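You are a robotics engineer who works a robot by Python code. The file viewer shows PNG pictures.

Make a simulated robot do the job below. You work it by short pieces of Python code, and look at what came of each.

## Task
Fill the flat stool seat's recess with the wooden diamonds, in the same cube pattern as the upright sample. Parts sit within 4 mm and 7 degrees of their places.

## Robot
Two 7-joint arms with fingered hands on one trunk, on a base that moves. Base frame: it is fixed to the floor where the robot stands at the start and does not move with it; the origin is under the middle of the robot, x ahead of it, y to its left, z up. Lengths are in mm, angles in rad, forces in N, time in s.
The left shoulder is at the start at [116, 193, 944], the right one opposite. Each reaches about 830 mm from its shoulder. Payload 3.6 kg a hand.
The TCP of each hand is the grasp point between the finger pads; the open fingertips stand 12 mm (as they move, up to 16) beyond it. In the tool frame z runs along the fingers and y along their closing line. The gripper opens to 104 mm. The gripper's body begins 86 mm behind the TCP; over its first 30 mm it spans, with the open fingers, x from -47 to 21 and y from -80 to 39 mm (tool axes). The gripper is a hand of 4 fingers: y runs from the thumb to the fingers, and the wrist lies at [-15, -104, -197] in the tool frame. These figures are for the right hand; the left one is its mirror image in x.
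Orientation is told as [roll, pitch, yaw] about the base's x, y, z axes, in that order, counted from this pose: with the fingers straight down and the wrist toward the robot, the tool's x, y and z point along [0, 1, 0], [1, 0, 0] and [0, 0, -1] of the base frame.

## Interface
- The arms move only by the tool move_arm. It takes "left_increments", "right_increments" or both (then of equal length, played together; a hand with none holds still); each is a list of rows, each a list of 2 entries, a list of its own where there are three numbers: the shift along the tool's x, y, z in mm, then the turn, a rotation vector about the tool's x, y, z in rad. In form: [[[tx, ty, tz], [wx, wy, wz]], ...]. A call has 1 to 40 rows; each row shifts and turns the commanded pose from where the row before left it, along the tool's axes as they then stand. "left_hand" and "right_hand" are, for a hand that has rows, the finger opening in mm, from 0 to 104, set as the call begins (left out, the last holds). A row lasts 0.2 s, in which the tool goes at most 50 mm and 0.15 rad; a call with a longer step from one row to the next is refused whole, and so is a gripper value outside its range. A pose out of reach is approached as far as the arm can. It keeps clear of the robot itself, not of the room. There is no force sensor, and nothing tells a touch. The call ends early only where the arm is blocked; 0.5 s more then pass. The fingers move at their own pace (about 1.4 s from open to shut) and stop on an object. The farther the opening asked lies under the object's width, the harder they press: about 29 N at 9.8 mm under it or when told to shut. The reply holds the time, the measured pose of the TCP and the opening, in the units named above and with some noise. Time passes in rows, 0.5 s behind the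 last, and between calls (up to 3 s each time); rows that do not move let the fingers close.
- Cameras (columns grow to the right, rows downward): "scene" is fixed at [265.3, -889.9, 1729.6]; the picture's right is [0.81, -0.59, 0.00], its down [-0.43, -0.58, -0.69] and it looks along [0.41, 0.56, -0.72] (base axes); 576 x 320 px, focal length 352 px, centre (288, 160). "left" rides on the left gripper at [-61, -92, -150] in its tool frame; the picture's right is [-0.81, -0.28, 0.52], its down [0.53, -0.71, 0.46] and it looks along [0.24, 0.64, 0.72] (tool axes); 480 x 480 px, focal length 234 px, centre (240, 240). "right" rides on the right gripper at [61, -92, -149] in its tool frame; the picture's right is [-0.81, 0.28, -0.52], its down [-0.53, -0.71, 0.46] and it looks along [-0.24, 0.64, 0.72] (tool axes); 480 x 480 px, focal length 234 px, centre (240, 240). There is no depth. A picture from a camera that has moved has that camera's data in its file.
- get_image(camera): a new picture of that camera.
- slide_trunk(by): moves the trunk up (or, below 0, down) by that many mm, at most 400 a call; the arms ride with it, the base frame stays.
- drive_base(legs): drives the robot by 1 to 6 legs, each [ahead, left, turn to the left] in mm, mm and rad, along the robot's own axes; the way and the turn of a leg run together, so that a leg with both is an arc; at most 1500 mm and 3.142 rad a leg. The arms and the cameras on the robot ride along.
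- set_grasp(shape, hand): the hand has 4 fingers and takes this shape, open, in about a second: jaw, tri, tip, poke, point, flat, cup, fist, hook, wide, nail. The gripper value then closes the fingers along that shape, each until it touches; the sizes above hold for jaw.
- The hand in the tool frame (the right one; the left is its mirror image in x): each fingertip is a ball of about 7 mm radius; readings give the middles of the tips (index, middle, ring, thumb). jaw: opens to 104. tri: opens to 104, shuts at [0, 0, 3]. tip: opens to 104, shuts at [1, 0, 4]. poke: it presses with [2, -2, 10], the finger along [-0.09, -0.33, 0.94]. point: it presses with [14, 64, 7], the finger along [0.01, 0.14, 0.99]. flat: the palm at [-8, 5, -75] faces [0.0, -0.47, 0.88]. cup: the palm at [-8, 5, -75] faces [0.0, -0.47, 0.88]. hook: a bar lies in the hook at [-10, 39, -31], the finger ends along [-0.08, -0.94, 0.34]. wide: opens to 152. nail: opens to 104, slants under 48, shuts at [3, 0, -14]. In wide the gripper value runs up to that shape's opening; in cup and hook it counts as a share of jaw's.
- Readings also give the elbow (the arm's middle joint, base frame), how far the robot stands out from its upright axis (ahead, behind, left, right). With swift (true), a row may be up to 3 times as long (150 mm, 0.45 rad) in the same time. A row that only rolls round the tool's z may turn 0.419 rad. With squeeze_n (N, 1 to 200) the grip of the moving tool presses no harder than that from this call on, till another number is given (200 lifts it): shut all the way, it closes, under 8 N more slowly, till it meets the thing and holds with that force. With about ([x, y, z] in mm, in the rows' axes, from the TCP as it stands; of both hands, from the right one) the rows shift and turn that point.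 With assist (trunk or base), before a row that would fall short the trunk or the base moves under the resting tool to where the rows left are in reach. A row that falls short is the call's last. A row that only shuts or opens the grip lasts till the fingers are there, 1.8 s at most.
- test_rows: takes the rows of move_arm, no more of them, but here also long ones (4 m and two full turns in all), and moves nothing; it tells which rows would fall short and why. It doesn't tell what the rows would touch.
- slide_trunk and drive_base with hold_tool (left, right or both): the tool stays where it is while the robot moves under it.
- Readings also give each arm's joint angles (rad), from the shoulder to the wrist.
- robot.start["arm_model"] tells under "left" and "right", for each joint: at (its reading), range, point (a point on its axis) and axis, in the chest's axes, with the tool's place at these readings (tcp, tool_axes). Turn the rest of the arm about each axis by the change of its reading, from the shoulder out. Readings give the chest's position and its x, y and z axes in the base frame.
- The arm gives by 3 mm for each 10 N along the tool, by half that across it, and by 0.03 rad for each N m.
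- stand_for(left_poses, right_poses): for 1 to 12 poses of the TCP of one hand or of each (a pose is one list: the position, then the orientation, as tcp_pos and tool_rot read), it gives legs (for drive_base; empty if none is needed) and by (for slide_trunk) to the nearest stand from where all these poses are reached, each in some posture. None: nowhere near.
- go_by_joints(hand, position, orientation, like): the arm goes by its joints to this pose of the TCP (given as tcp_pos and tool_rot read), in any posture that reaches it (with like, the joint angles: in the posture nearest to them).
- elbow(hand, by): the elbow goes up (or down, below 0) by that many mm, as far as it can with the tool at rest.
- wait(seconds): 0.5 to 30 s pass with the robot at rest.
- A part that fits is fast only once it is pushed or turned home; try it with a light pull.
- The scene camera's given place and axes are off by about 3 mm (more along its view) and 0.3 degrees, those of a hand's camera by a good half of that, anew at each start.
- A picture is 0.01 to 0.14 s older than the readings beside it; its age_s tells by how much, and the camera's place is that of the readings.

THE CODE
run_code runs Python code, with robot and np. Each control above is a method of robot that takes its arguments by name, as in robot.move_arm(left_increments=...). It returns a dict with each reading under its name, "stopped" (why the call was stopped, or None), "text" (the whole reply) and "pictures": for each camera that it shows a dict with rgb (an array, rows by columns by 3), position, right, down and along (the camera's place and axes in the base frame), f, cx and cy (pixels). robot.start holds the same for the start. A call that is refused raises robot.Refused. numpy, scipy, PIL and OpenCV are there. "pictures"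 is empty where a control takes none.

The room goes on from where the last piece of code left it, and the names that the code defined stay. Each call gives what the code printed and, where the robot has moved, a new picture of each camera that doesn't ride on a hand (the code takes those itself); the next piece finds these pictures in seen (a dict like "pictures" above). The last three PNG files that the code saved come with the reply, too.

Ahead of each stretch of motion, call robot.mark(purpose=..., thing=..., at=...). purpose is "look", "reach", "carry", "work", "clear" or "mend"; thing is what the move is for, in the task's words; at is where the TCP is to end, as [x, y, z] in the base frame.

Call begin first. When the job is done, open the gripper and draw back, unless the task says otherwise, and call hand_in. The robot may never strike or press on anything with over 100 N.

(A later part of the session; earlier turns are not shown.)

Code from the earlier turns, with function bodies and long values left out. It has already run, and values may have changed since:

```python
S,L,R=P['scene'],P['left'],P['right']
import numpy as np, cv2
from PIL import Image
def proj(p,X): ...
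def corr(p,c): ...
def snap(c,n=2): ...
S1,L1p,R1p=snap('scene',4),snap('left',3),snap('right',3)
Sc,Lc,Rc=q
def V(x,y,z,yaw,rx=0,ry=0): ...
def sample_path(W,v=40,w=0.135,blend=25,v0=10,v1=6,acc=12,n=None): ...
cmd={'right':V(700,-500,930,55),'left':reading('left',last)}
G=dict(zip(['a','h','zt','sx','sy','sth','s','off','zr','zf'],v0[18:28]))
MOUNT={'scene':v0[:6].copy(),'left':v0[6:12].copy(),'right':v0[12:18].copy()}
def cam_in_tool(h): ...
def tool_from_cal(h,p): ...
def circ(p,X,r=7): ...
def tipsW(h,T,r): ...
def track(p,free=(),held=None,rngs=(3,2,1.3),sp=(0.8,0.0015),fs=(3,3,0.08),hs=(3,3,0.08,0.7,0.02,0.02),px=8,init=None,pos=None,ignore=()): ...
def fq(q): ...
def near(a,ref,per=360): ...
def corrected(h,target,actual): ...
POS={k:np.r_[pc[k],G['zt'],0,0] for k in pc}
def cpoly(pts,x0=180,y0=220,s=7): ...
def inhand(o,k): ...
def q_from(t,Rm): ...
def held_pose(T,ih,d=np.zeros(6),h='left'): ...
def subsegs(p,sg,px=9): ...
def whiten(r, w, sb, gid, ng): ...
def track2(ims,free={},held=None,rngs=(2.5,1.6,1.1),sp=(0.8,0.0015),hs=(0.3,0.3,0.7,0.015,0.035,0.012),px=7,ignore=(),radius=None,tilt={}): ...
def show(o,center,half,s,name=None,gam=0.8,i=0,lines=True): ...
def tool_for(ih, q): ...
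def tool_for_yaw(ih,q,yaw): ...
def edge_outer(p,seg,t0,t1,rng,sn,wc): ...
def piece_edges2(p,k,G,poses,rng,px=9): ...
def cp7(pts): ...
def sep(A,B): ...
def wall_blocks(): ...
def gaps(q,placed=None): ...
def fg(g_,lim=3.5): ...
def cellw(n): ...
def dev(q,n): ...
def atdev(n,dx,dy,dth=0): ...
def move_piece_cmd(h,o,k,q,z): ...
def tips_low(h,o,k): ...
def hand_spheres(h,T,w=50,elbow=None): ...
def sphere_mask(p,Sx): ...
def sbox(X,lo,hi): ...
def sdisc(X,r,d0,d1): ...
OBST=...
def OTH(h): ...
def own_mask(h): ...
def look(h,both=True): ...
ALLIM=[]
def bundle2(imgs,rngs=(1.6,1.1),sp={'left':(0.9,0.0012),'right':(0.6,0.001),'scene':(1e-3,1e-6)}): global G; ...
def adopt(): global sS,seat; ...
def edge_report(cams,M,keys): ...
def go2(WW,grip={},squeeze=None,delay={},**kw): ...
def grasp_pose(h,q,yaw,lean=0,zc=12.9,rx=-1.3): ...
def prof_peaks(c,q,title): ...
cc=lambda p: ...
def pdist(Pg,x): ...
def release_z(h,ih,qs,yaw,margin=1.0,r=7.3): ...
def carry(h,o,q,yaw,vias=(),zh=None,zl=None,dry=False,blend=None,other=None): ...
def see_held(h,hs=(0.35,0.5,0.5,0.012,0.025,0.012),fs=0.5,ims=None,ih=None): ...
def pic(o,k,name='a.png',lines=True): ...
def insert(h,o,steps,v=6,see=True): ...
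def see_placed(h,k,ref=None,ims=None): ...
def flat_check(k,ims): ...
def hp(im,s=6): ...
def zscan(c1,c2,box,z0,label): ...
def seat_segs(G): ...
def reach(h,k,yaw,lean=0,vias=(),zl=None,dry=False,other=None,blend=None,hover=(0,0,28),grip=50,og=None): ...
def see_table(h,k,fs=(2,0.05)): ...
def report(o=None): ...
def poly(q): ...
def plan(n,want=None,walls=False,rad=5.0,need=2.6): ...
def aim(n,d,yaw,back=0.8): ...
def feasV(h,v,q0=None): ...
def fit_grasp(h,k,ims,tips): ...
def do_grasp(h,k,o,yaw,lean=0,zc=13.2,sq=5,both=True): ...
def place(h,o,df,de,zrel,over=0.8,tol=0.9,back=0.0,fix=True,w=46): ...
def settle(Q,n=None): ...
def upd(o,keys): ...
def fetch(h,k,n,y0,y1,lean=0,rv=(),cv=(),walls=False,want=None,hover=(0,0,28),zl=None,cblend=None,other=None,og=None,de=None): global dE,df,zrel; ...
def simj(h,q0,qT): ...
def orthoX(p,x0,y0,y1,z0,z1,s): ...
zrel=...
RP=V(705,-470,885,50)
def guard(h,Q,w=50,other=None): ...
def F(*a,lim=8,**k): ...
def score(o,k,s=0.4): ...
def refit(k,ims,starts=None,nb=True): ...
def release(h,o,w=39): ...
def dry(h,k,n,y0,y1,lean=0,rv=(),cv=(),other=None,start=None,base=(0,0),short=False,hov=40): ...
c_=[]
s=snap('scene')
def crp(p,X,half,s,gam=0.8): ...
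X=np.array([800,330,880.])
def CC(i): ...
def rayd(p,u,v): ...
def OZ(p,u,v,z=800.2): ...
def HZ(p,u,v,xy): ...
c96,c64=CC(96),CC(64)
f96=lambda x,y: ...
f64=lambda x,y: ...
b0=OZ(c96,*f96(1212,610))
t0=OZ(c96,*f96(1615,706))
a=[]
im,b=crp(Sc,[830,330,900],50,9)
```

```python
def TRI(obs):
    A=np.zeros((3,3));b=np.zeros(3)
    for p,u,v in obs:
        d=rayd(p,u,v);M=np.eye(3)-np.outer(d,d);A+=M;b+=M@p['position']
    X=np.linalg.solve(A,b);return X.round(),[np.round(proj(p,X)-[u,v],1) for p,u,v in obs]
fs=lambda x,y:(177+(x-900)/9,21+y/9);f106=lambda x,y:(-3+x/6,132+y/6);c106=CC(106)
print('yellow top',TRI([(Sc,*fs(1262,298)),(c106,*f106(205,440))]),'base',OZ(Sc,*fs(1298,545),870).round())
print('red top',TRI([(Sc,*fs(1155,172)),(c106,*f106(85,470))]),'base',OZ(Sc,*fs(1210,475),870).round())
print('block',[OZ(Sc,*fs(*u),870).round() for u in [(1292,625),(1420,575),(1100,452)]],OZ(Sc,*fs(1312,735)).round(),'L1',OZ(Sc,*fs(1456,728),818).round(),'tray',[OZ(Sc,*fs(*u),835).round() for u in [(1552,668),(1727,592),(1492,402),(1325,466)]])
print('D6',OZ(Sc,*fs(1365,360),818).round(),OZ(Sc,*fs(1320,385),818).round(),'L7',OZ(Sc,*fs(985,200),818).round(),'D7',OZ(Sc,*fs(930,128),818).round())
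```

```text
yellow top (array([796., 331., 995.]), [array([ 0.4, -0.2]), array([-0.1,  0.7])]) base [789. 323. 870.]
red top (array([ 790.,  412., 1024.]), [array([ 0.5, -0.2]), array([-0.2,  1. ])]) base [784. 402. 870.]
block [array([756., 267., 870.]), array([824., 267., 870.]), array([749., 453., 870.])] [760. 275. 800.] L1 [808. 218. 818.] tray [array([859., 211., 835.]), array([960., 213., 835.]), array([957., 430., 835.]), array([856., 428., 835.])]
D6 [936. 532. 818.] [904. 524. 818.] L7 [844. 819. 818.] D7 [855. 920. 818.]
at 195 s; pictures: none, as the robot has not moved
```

```python
def scyl(X,c,r,z0,z1):
    d=np.stack([np.linalg.norm(X[:,:2]-c,axis=1)-r,np.maximum(z0-X[:,2],X[:,2]-z1)],1);return np.linalg.norm(np.maximum(d,0),axis=1)+np.minimum(d.max(1),0)
OBST['block']=lambda X:sbox(X,(753,268,790),(833,458,872))
OBST['drivers']=lambda X:np.minimum(scyl(X,(793,327),19,860,1002),scyl(X,(789,409),36,860,1032))
OBST['tray']=lambda X:sbox(X,(858,211,790),(970,434,837))
OBST['bar']=lambda X:sbox(X,(628,76,790),(682,470,836))
for y0,y1 in [(-29,-28),(31,32)]:
    for ln in (0,10,18):
        dry('left','L1','W.L',y0,y1,lean=ln,other=RP,rv=[V(790,140,880,y0,0,ln)],cv=[V(770,120,870,y0,0,ln)])
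for y0,y1,ln in [(0,-88,0),(-60,32,0),(-60,32,10),(-60,32,20)]: dry('left','R1','W.R',y0,y1,lean=ln,other=RP,cv=[V(770,30,875,(y0+y1)/2,0,ln)])
plan('W.L',None,False);plan('W.L',None,True)
```

```text
left L1 W.L -29 -28 0 rows 10 {'bar': 40, 'block': 16, 'drivers': 9, 'tray': 10} | ['every row is in reach']
left L1 W.L -29 -28 10 rows 10 {'bar': 40, 'block': 25, 'drivers': 41, 'tray': 13} | ['every row is in reach']
left L1 W.L -29 -28 18 rows 10 {'bar': 40, 'block': 28, 'tray': 13} | ['every row is in reach']
left L1 W.L 31 32 0 rows 12 {'bar': 48, 'block': 2, 'drivers': 41, 'tray': 2} | ['every row is in reach']
left L1 W.L 31 32 10 rows 12 {'bar': 48, 'block': 11, 'drivers': 55, 'tray': 0} | ['every row is in reach']
left L1 W.L 31 32 18 rows 12 {'bar': 48, 'block': 17, 'tray': -2} | ['every row is in reach']
left R1 W.R 0 -88 0 rows 10 {'wall': 31, 'bar': 56, 'tray': 48} | ['every row is in reach']
left R1 W.R -60 32 0 rows 9 {'wall': 30, 'bar': 56, 'tray': 39} | ['left hand would fall short: row 2, 3, 4 (row 2: the arm is stretched; short by 27.0 mm and 0.0 rad; no clear posture reaches the last pose from here; it does with the bas']
left R1 W.R -60 32 10 rows 9 {'wall': 44, 'bar': 56, 'tray': 41} | ['left hand would fall short: row 3 (row 3: the arm is stretched; short by 14.0 mm and 0.0 rad; the last pose is in reach with the trunk moved by -100.0 mm; with assist the']
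left R1 W.R -60 32 20 rows 9 {'wall': 52, 'bar': 56, 'tray': 43} | ['every row is in reach']
W.L final [ 0.94 -0.87] NW.R:1.65 NW.D:0.91 C.L:1.05 C.D:0.23 w0:0.16 w1:1.87 w17:0.16 | entry [0.94 3.13] NW.D:2.91 C.L:3.11 C.D:2.96 w0:-1.84 w1:-0.28 w17:1.22
W.L final [ 0.94 -0.87] NW.R:1.65 NW.D:0.91 C.L:1.05 C.D:0.23 w0:0.16 w1:1.87 w17:0.16 | entry [-0.48  0.54] NW.R:3.08 NW.D:2.84 C.L:1.67 C.D:0.32 w0:0.67 w1:0.46 w17:1.15
at 195 s; pictures: scene
```

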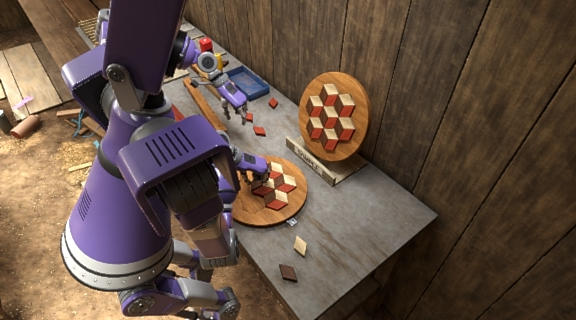

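```python
QR=sample_path([cmd['right'],cmd['right']+V(0,0,35,0),RP],blend=22)
o=F('left','L1','W.L',-29,-28,lean=12,rv=[V(790,160,885,-35,0,12)],cv=[V(765,120,872,-29,0,12)],other=QR,og=50,want=(0.6,-0.9),de=(0,2.4))
```

```text
clear {'bar': 53, 'block': 25, 'drivers': 46, 'tray': 13}
left t=198.2 rows=14 cmd=[813.9 217.3 848.5 -29.5  -1.3  12.2] err=[-1.9 -0.4 -1.4  0.   0.1 -0.3] w=49.4 tips=[0.1, 31.3, 3.1],[-0.6, -33.4, 3.2] elb=[464.1, 234.3, 1205.6] q4=1.377
right t=198.2 rows=14 cmd=[ 705. -470.  885.   50.    0.    0.] err=[-0.8  1.1  0.2 -0.1 -0.1 -0.2] w=48.2 tips=[0.1, 32.2, 4.2],[0.0, -32.9, 2.5] elb=[404.7, -715.1, 1082.0] q4=2.11
hover L1 (811.21,215.95) th=90.94 z=801.51 n [28, 0] res 0.18 off [ 1.09  1.62  2.31 -0.1   0.04  0.24]
W.L final [ 0.6 -0.9] NW.R:1.63 NW.D:1.19 C.L:0.75 C.D:-0.05 w0:0.46 w1:1.90 w17:0.46 | entry [0.6 3.1] NW.D:3.19 C.L:2.80 C.D:2.81 w0:-1.54 w1:-0.56 w17:1.50
left t=199.1 rows=3 cmd=[813.2 216.2 820.7 -29.2  -1.3  12.2] err=[-1.7 -0.8  0.4 -0.3  0.1 -0.4] w=49.4 tips=[0.1, 31.3, 3.1],[-0.6, -33.4, 3.2] elb=[474.4, 231.4, 1187.7] q4=1.316
left t=200.6 rows=1 cmd=[813.2 216.2 820.7 -29.2  -1.3  12.2] err=[-1.8 -0.6  0.6 -0.3  0.1 -0.4] w=31.7 tips=[-0.3, 22.5, 3.8],[0.3, -24.5, 3.5] elb=[477.5, 228.3, 1190.2] q4=1.318
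grasp L1 off [1.44 1.52 2.03 0.18 0.08 0.31] (810.69,216.43) th=89.98 z=801.51 moved [-0.52  0.48] -0.97 inhand [-2.55 -2.16 16.93] tips [13.9, 13.2] [28, 0] 0.2
clear {'bar': 41, 'block': 28, 'drivers': 47, 'tray': 14}
left t=204.0 rows=16 cmd=[ 654.8 -165.   858.3  -27.4   -1.3   12.2] err=[-1.6 -1.4  0.3  0.   0.4 -0.3] w=29.0 tips=[-0.3, 22.5, 3.8],[0.3, -24.5, 3.5] elb=[575.7, 140.4, 1121.5] q4=2.405
held L1 dev [0.2  2.07 0.82] z-zf 24.01 tilt [0.3 0.3] d [ 0.06  0.27  0.24  0.16  0.03 -0.53] n [34, 26] res 0.25 off [ 1.42  1.89 -0.64 -0.05 -0.27  0.19]
   gaps NW.D:2.59 C.L:2.37 C.D:1.68 w0:-0.82 w1:-0.82 w17:1.46 | nb {'NW.L': [0.1, -0.5, 1.3], 'NW.R': [-0.3, -0.8, 0.6], 'NW.D': [0.6, -1.4, 0.0], 'C.L': [0.8, 0.2, 0.9], 'C.D': [0.1, 3.1, -2.3]}
zrel 10.73
at 204 s; pictures: scene, c.png, b.png, a.png
```

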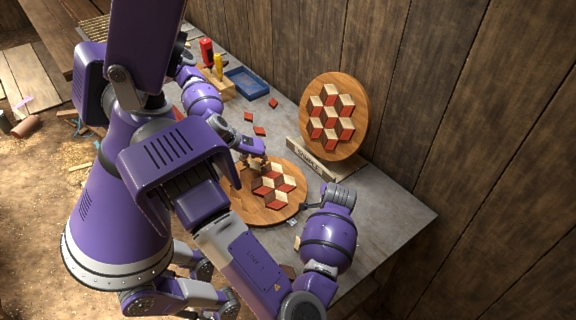

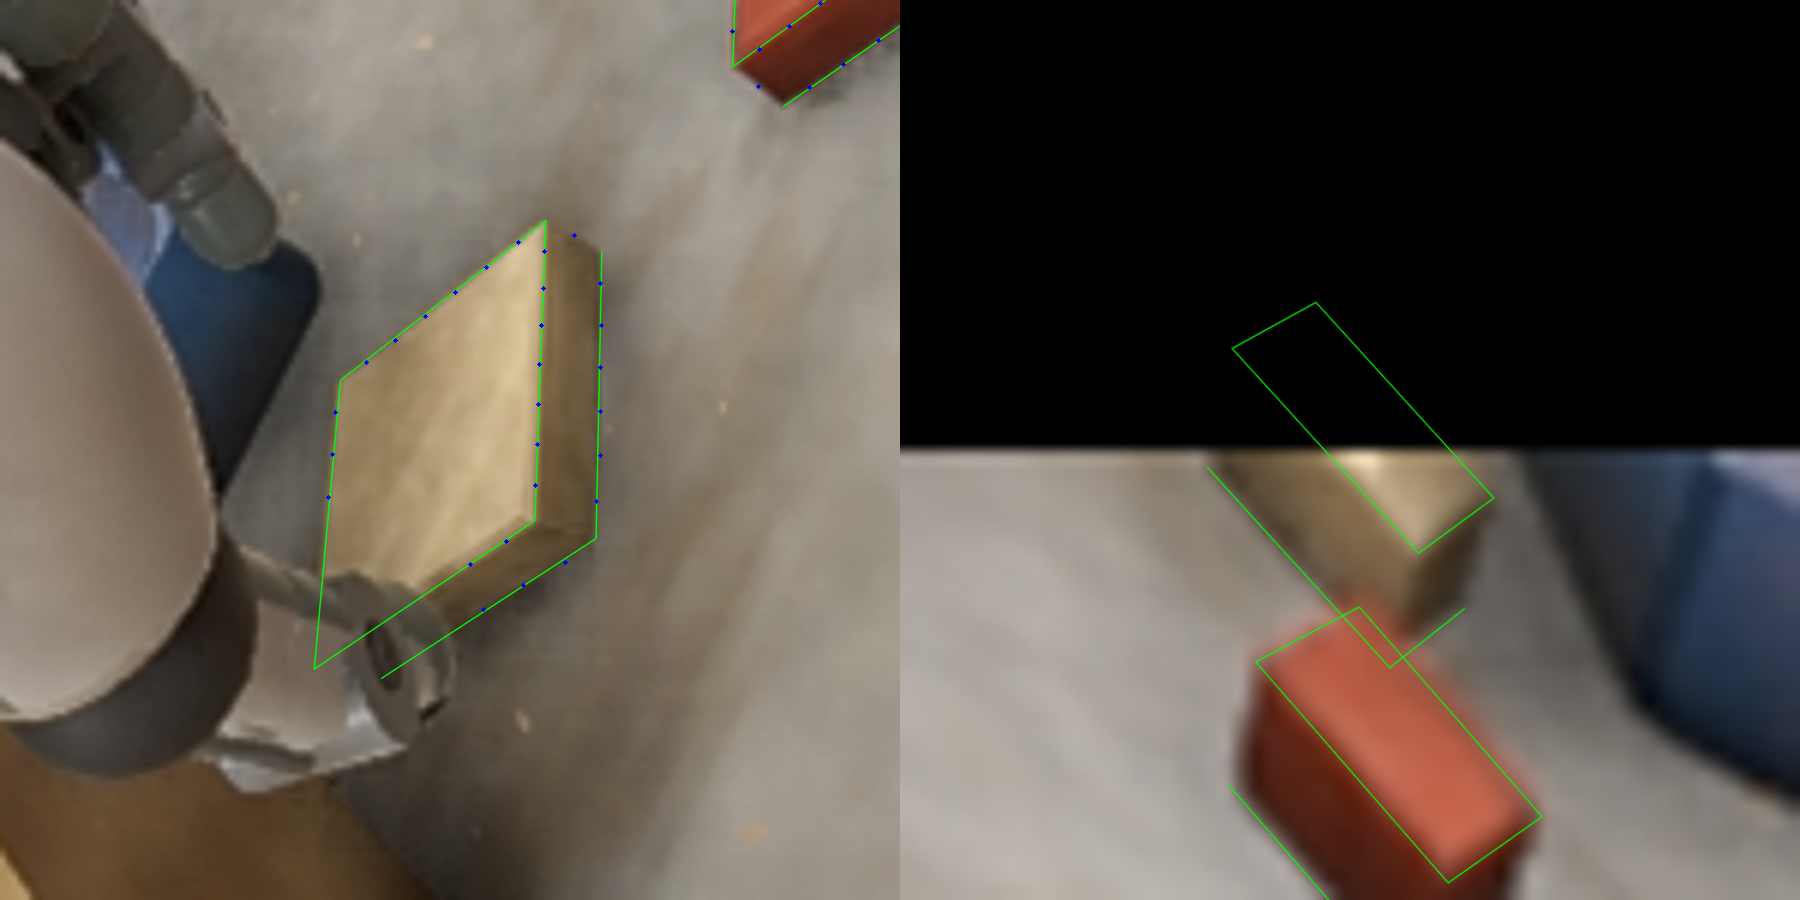

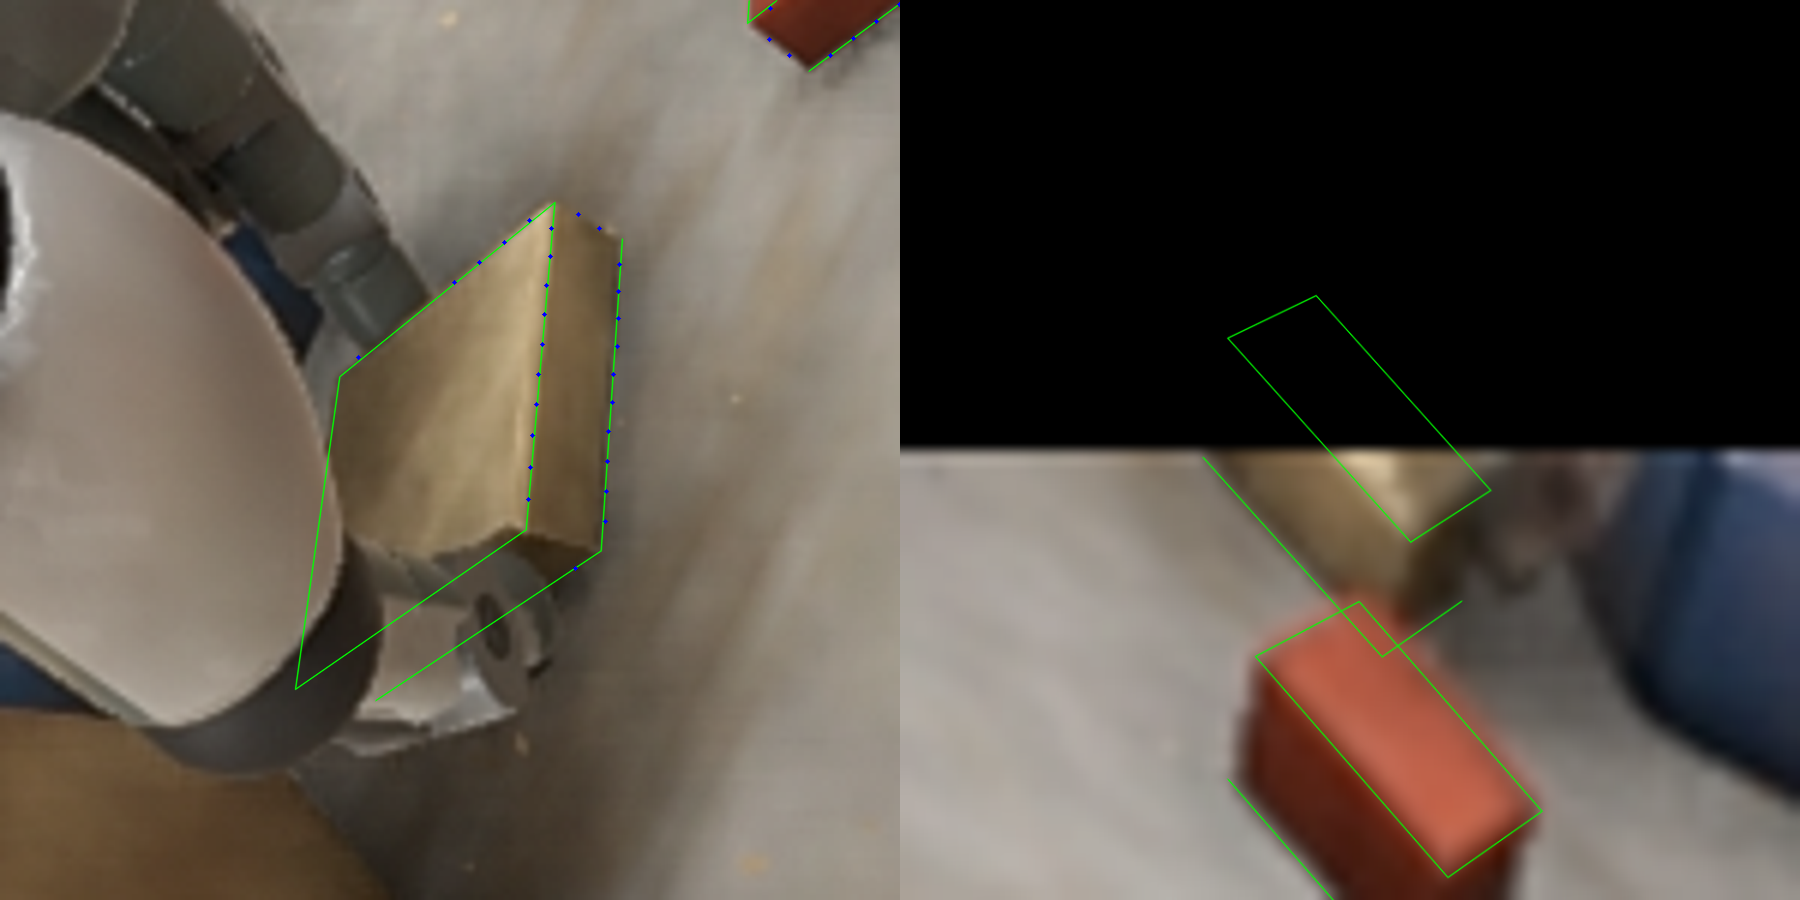

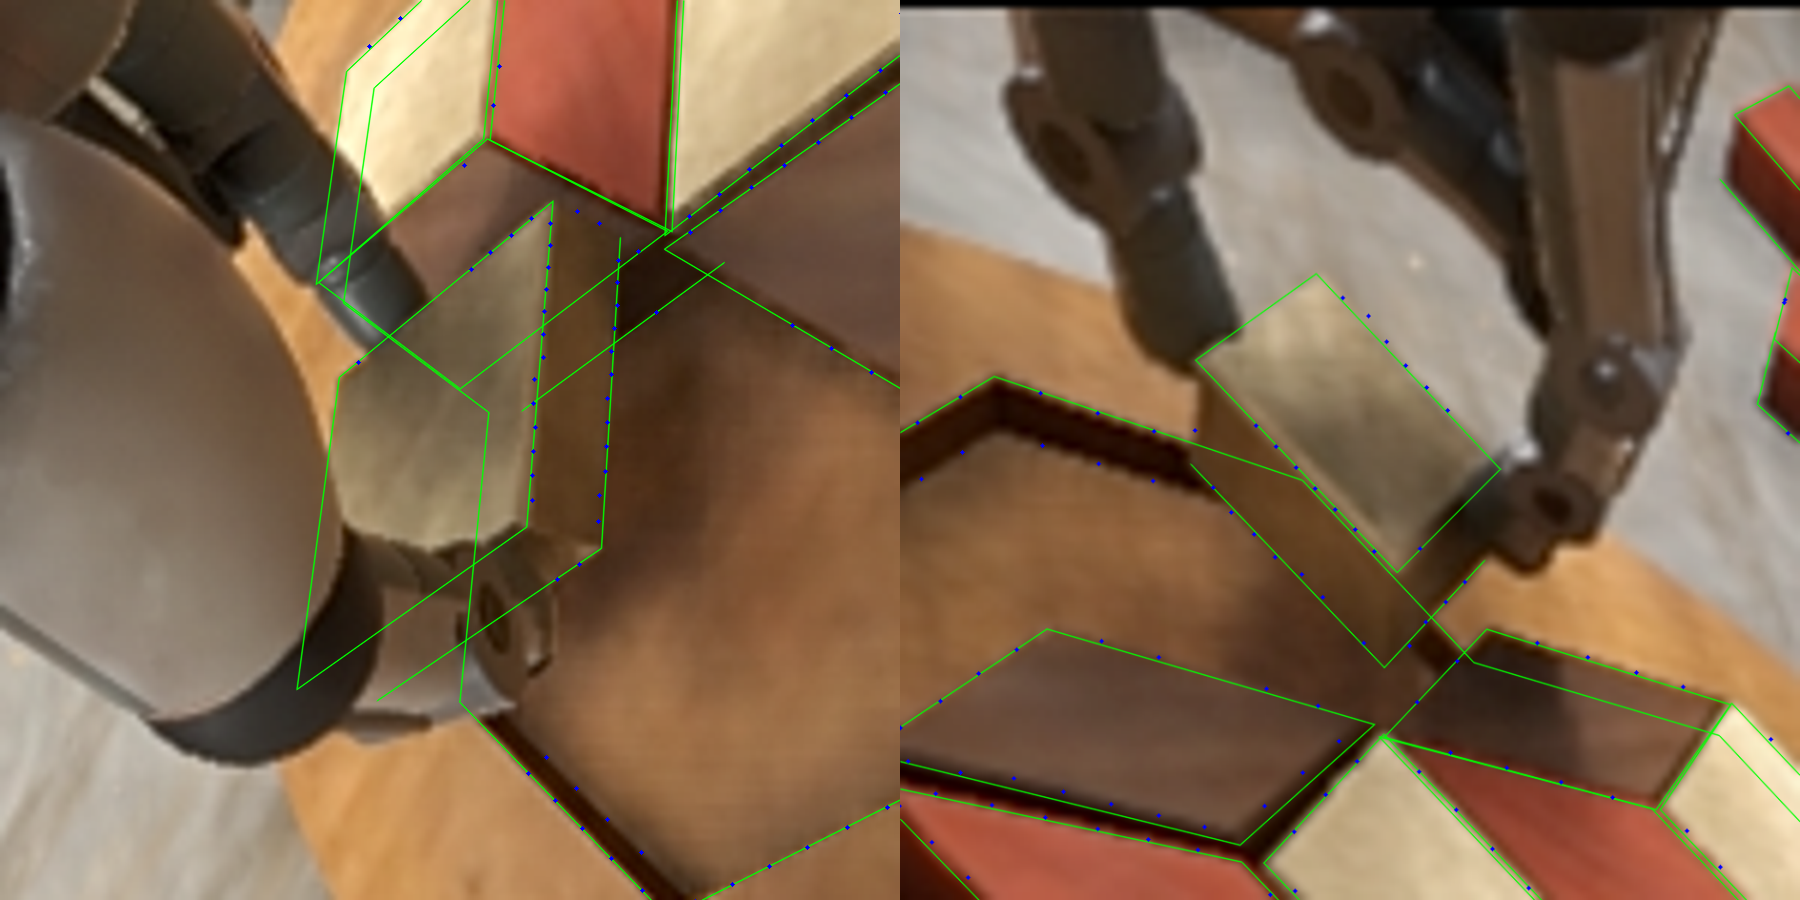

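```python
n='W.L';o=insert('left',o,[(atdev(n,0,2.3),zrel+0.5),(atdev(n,0.8,-1.7),zrel)]);pic(o,'L1')
```

```text
left t=205.5 rows=7 cmd=[ 655.5 -168.7  845.   -28.2   -1.3   12.2] err=[-0.7 -0.1  1.3  0.  -0.3 -0.3] w=29.1 tips=[-0.3, 22.5, 3.8],[-0.4, -24.4, 4.1] elb=[574.2, 136.6, 1116.1] q4=2.363
held L1 dev [ 1.65 -0.8  -0.32] z-zf 9.87 tilt [ 0.  -1.7] d [ 0.15 -0.09  0.32 -1.13  0.74 -0.61] n [32, 19] res 0.18 off [0.84 1.14 0.14 0.03 0.33 0.23]
   gaps NW.R:1.72 NW.D:0.28 C.L:1.53 C.D:0.78 w0:-0.67 w1:2.47 w17:-0.45 | nb {'NW.L': [0.1, -0.5, 1.3], 'NW.R': [-0.3, -0.8, 0.6], 'NW.D': [0.6, -1.4, 0.0], 'C.L': [0.8, 0.2, 0.9], 'C.D': [0.0, 3.0, -2.2]}
at 206 s; pictures: scene, a.png
```

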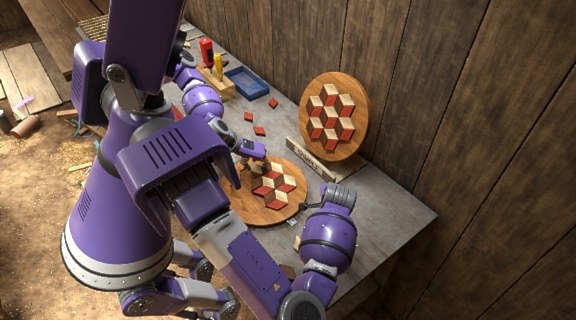

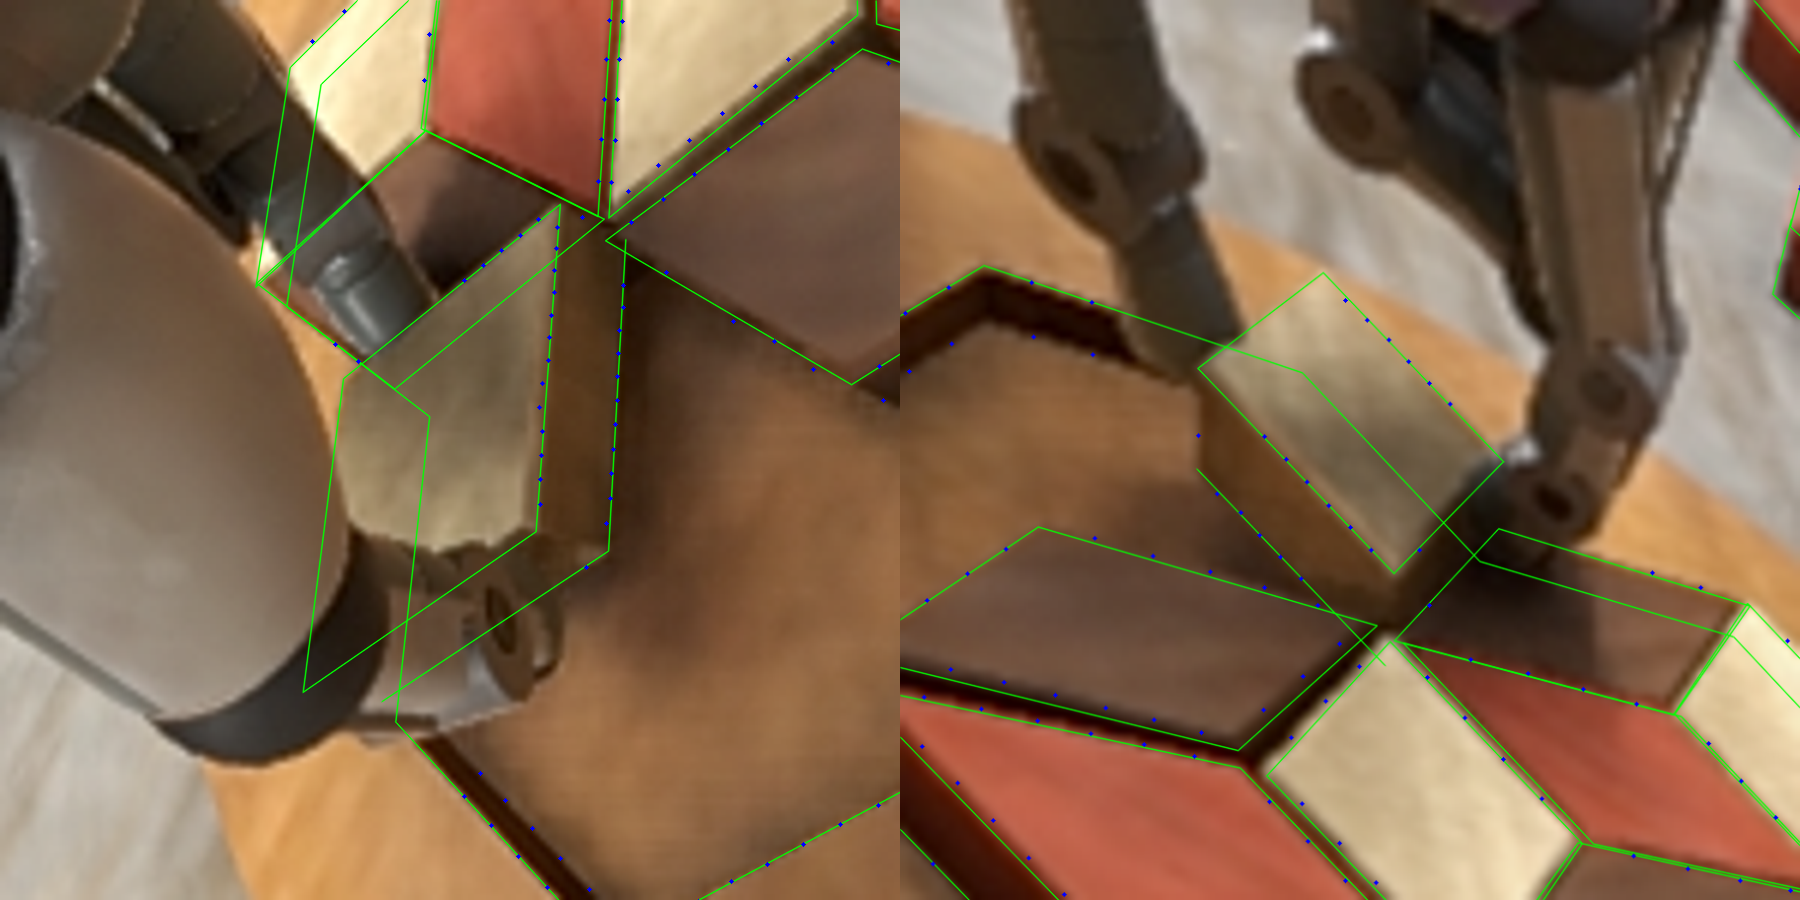

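```python
o=insert('left',o,[(atdev(n,0.4,-1.3),zrel-0.4)])
g_=gaps(o['ps']['L1'])
if min(v for k,v in g_.items() if k[0]=='w')>-0.1: o=release('left',o)
else: pic(o,'L1')
```

```text
left t=206.2 rows=3 cmd=[ 654.3 -169.2  845.5  -27.9   -1.3   12.2] err=[-0.5 -0.5  0.5  0.3 -0.  -0.1] w=29.1 tips=[-0.3, 22.5, 3.8],[-0.4, -24.4, 4.1] elb=[577.7, 135.9, 1114.6] q4=2.365
held L1 dev [ 0.52 -1.46  0.72] z-zf 10.08 tilt [ 0.3 -1.3] d [ 0.18  0.07  0.29 -0.89  0.66 -1.  ] n [33, 19] res 0.18 off [ 0.76  1.32  0.44 -0.22  0.05  0.05]
   gaps NW.R:1.07 NW.D:0.60 C.L:0.77 C.D:0.33 w0:0.70 w1:2.46 w17:0.70 | nb {'NW.L': [0.1, -0.5, 1.3], 'NW.R': [-0.3, -0.8, 0.6], 'NW.D': [0.6, -1.4, 0.0], 'C.L': [0.8, 0.2, 0.9], 'C.D': [-0.3, 2.9, -2.5]}
left t=207.4 rows=1 cmd=[ 654.3 -169.2  845.5  -27.9   -1.3   12.2] err=[-1.3 -0.8 -0.5  0.1  0.1 -0.2] w=38.3 tips=[-0.1, 26.9, 3.9],[1.0, -29.0, 3.6] elb=[577.7, 135.9, 1114.6] q4=2.365
placed L1 W.L dev [ 0.07 -0.25  1.78] n [31, 15] res 0.31 sd [0.16 0.28 0.  ] gaps NW.R:2.29 NW.D:1.02 C.L:1.59 C.D:1.12 w0:0.28 w1:1.27 w17:0.61
flat? L1 dev [ 0.05 -0.43  2.66] z-zf 0.23 tilt [1.4 0.2] sd [0.35 0.94 0.5 ] res 0.22
at 207 s; pictures: scene, a.png
```

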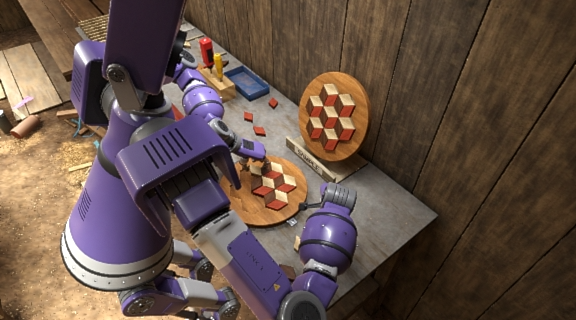

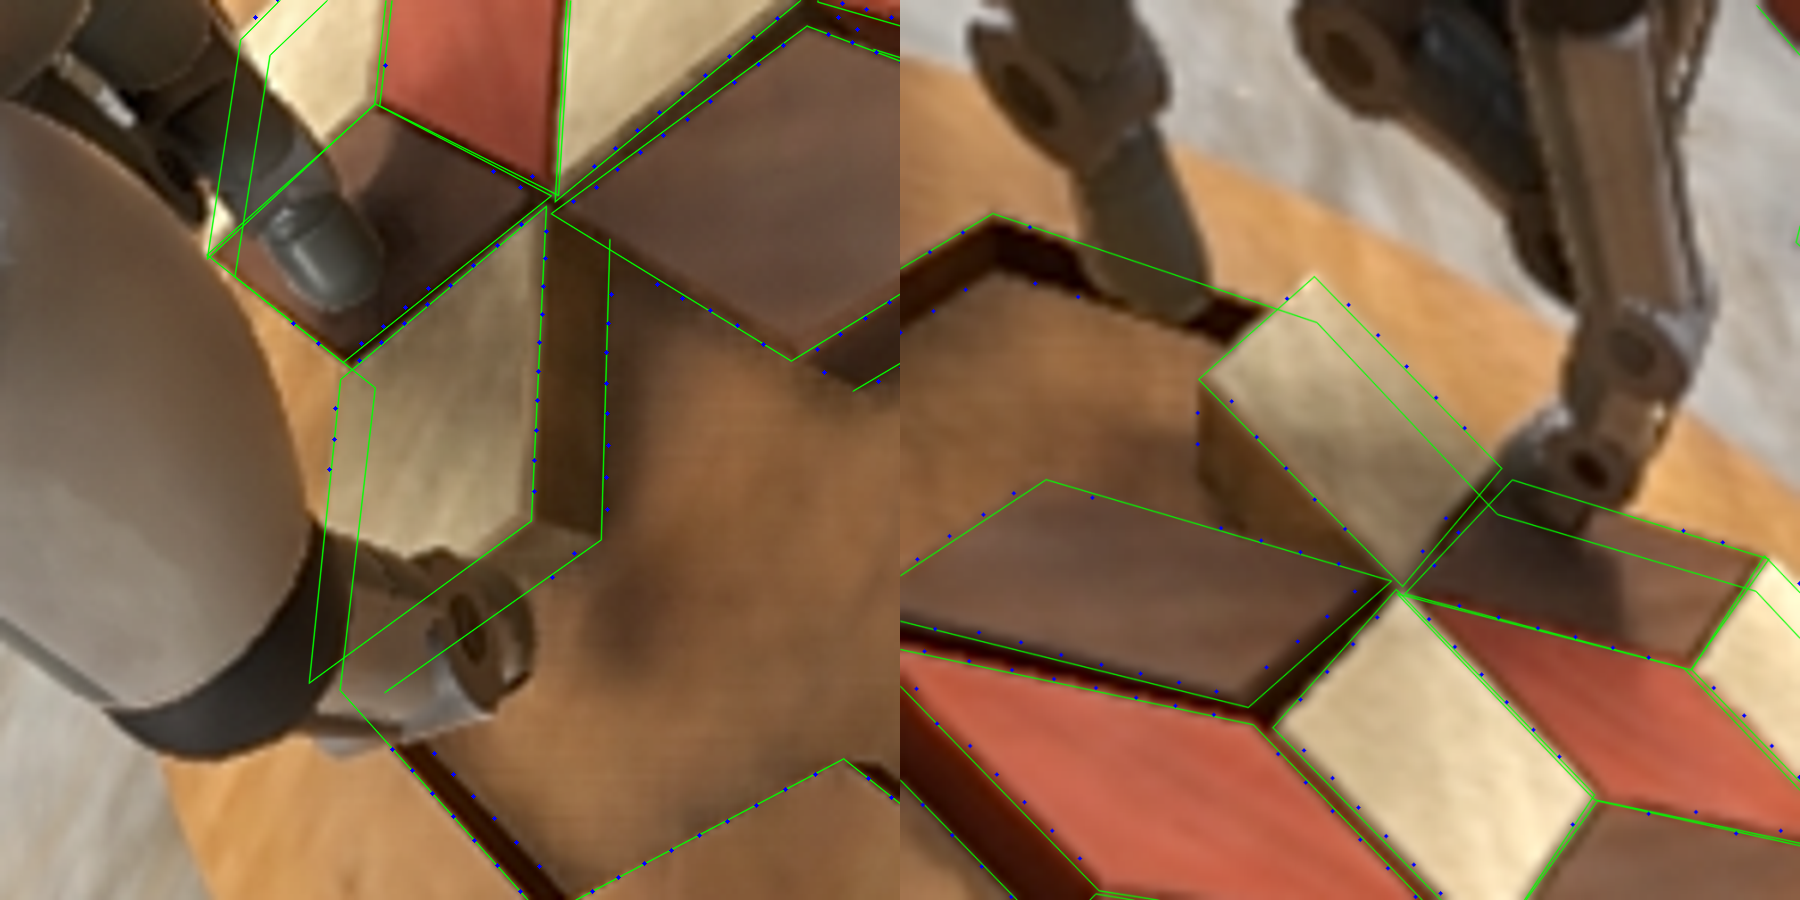

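```python
print(fg(gaps(atdev('W.R',-4.5,5.5))),'|',fg(gaps(atdev('W.R',0.6,-1.0))))
dry('left','R1','W.R',0,-88,rv=[V(770,10,885,-14)],cv=[V(760,20,872,-40)])
dry('left','R1','W.R',0,-88,lean=-8,rv=[V(770,10,885,-14)],cv=[V(760,20,872,-40)])
dry('left','R1','W.R',0,-88,lean=8,rv=[V(770,10,885,-14)],cv=[V(760,20,872,-40)])
for ln in (-8,0,8):
    for v in (grasp_pose('left',np.r_[cellw('W.R'),G['zf']+30,0,0],-88,ln,13.3),grasp_pose('left',POS['R1'],0,ln,13.3)): print(ln,feasV('left',v))
```

```text
C.D:3.15 W.L:1.72 w2:-4.97 w3:-0.68 | NW.R:1.07 NW.D:1.61 C.L:0.44 C.D:-3.35 W.L:0.56 w2:2.02 w3:1.53
left R1 W.R 0 -88 0 rows 12 {'wall': 31, 'tray': 48} | ['every row is in reach']
left R1 W.R 0 -88 -8 rows 12 {'wall': 30, 'tray': 40} | ['every row is in reach']
left R1 W.R 0 -88 8 rows 12 {'wall': 31, 'tray': 56} | ['every row is in reach']
-8 (True, array([ 0.95763852,  0.8645767 , -1.03636749,  2.09552561,  1.38098137, -1.092101  , -0.55045059]), array([ 496.503963  ,  160.62796828, 1060.82418679]))
-8 (True, array([ 1.05010871,  0.66903418, -0.45617845,  0.91725941,  1.02963265, -0.82847197, -0.1551324 ]), array([ 540.50102121,  122.87990426, 1056.78479129]))
0 (True, array([ 0.90380276,  0.90197647, -1.02823724,  2.1978056 ,  1.21321796, -1.02825005, -0.5172101 ]), array([ 482.68232869,  168.85496043, 1061.28685899]))
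0 (True, array([ 1.04198598,  0.69390284, -0.55168633,  1.02681146,  0.84185379, -0.81715744,  0.02248836]), array([ 536.07073875,  127.2452018 , 1056.92955313]))
8 (True, array([ 0.8280226 ,  0.92948604, -1.01130202,  2.28735123,  1.02260004, -0.97685449, -0.48629711]), array([ 466.48924853,  174.80843229, 1058.75803178]))
8 (True, array([ 1.03567381,  0.68988838, -0.60401284,  1.10413412,  0.63310256, -0.84803462,  0.15880121]), array([ 535.23208951,  125.25964471, 1054.08986172]))
at 207 s; pictures: scene
```

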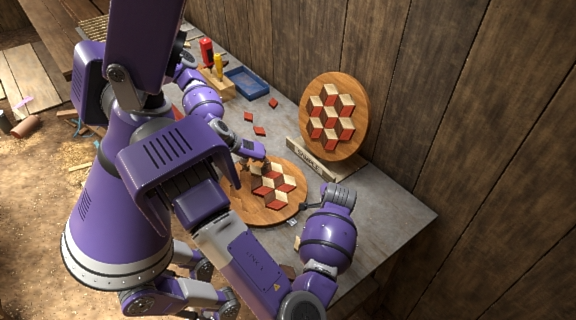

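```python
o=F('left','R1','W.R',0,-88,rv=[V(770,10,880,-14,0,4)],cv=[V(760,10,872,-42)],want=(0.6,-1.0),de=(-4.5,5.3))
```

```text
clear {'board': 58, 'wall': 29, 'tray': 47}
left t=210.8 rows=15 cmd=[932.4 131.7 848.5   0.1  -1.3   0.2] err=[-1.3 -0.9 -0.8  0.   0.   0.2] w=50.4 tips=[-0.5, 31.2, 3.7],[-0.1, -33.3, 3.3] elb=[569.1, 170.0, 1179.5] q4=1.115
hover R1 (929.51,130.49) th=59.87 z=801.51 n [21, 0] res 0.09 off [ 0.95  0.18  2.35 -0.07  0.   -0.19]
W.R final [ 0.6 -1. ] NW.R:1.07 NW.D:1.61 C.L:0.44 C.D:-3.35 W.L:0.85 w2:2.02 w3:1.53 | entry [-1.9   3.33] C.D:0.98 W.L:0.83 w2:-2.31 w3:0.49
left t=211.8 rows=3 cmd=[931.9 130.7 820.8  -0.2  -1.3  -0.2] err=[-1.5 -1.5 -0.7  0.3 -0.1 -0.1] w=50.4 tips=[-0.5, 31.2, 3.7],[-0.1, -33.3, 3.3] elb=[573.9, 156.5, 1163.6] q4=1.028
left t=213.1 rows=1 cmd=[931.9 130.7 820.8  -0.2  -1.3  -0.2] err=[-1.5 -1.7 -0.7  0.3 -0.1 -0.1] w=32.1 tips=[0.4, 22.3, 3.5],[-0.5, -25.1, 2.6] elb=[573.4, 157.9, 1164.8] q4=1.028
grasp R1 off [ 1.12  1.85  2.21 -0.34  0.16  0.17] (928.83,129.21) th=59.98 z=801.51 moved [-0.68 -1.28] 0.11 inhand [ 0.5  -2.36 17.01] tips [14.1, 13.8] [21, 0] 0.14
clear {'wall': 34, 'tray': 47}
left t=217.0 rows=17 cmd=[ 617.6 -181.2  858.4  -88.5   -1.3   -0.2] err=[-2.4  0.  -1.6 -0.1 -0.3 -0. ] w=31.3 tips=[0.4, 22.3, 3.5],[-0.5, -25.1, 2.6] elb=[558.3, 177.4, 1184.9] q4=2.197
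held R1 dev [-7.01  5.36  0.64] z-zf 22.88 tilt [-0.5  0.3] d [-0.19 -0.32 -0.18 -0.33 -0.37 -0.97] n [27, 43] res 0.33 off [ 3.36  2.06  1.06 -0.01  0.34  0.1 ]
   gaps C.D:3.29 w2:-4.56 w3:-3.18 | nb {'NW.D': [0.6, -1.4, 0.0], 'C.L': [0.8, 0.2, 0.9], 'C.D': [-1.1, 2.6, -2.2], 'W.L': [0.1, 0.2, 1.6]}
zrel 11.03
at 217 s; pictures: scene, c.png, b.png, a.png
```

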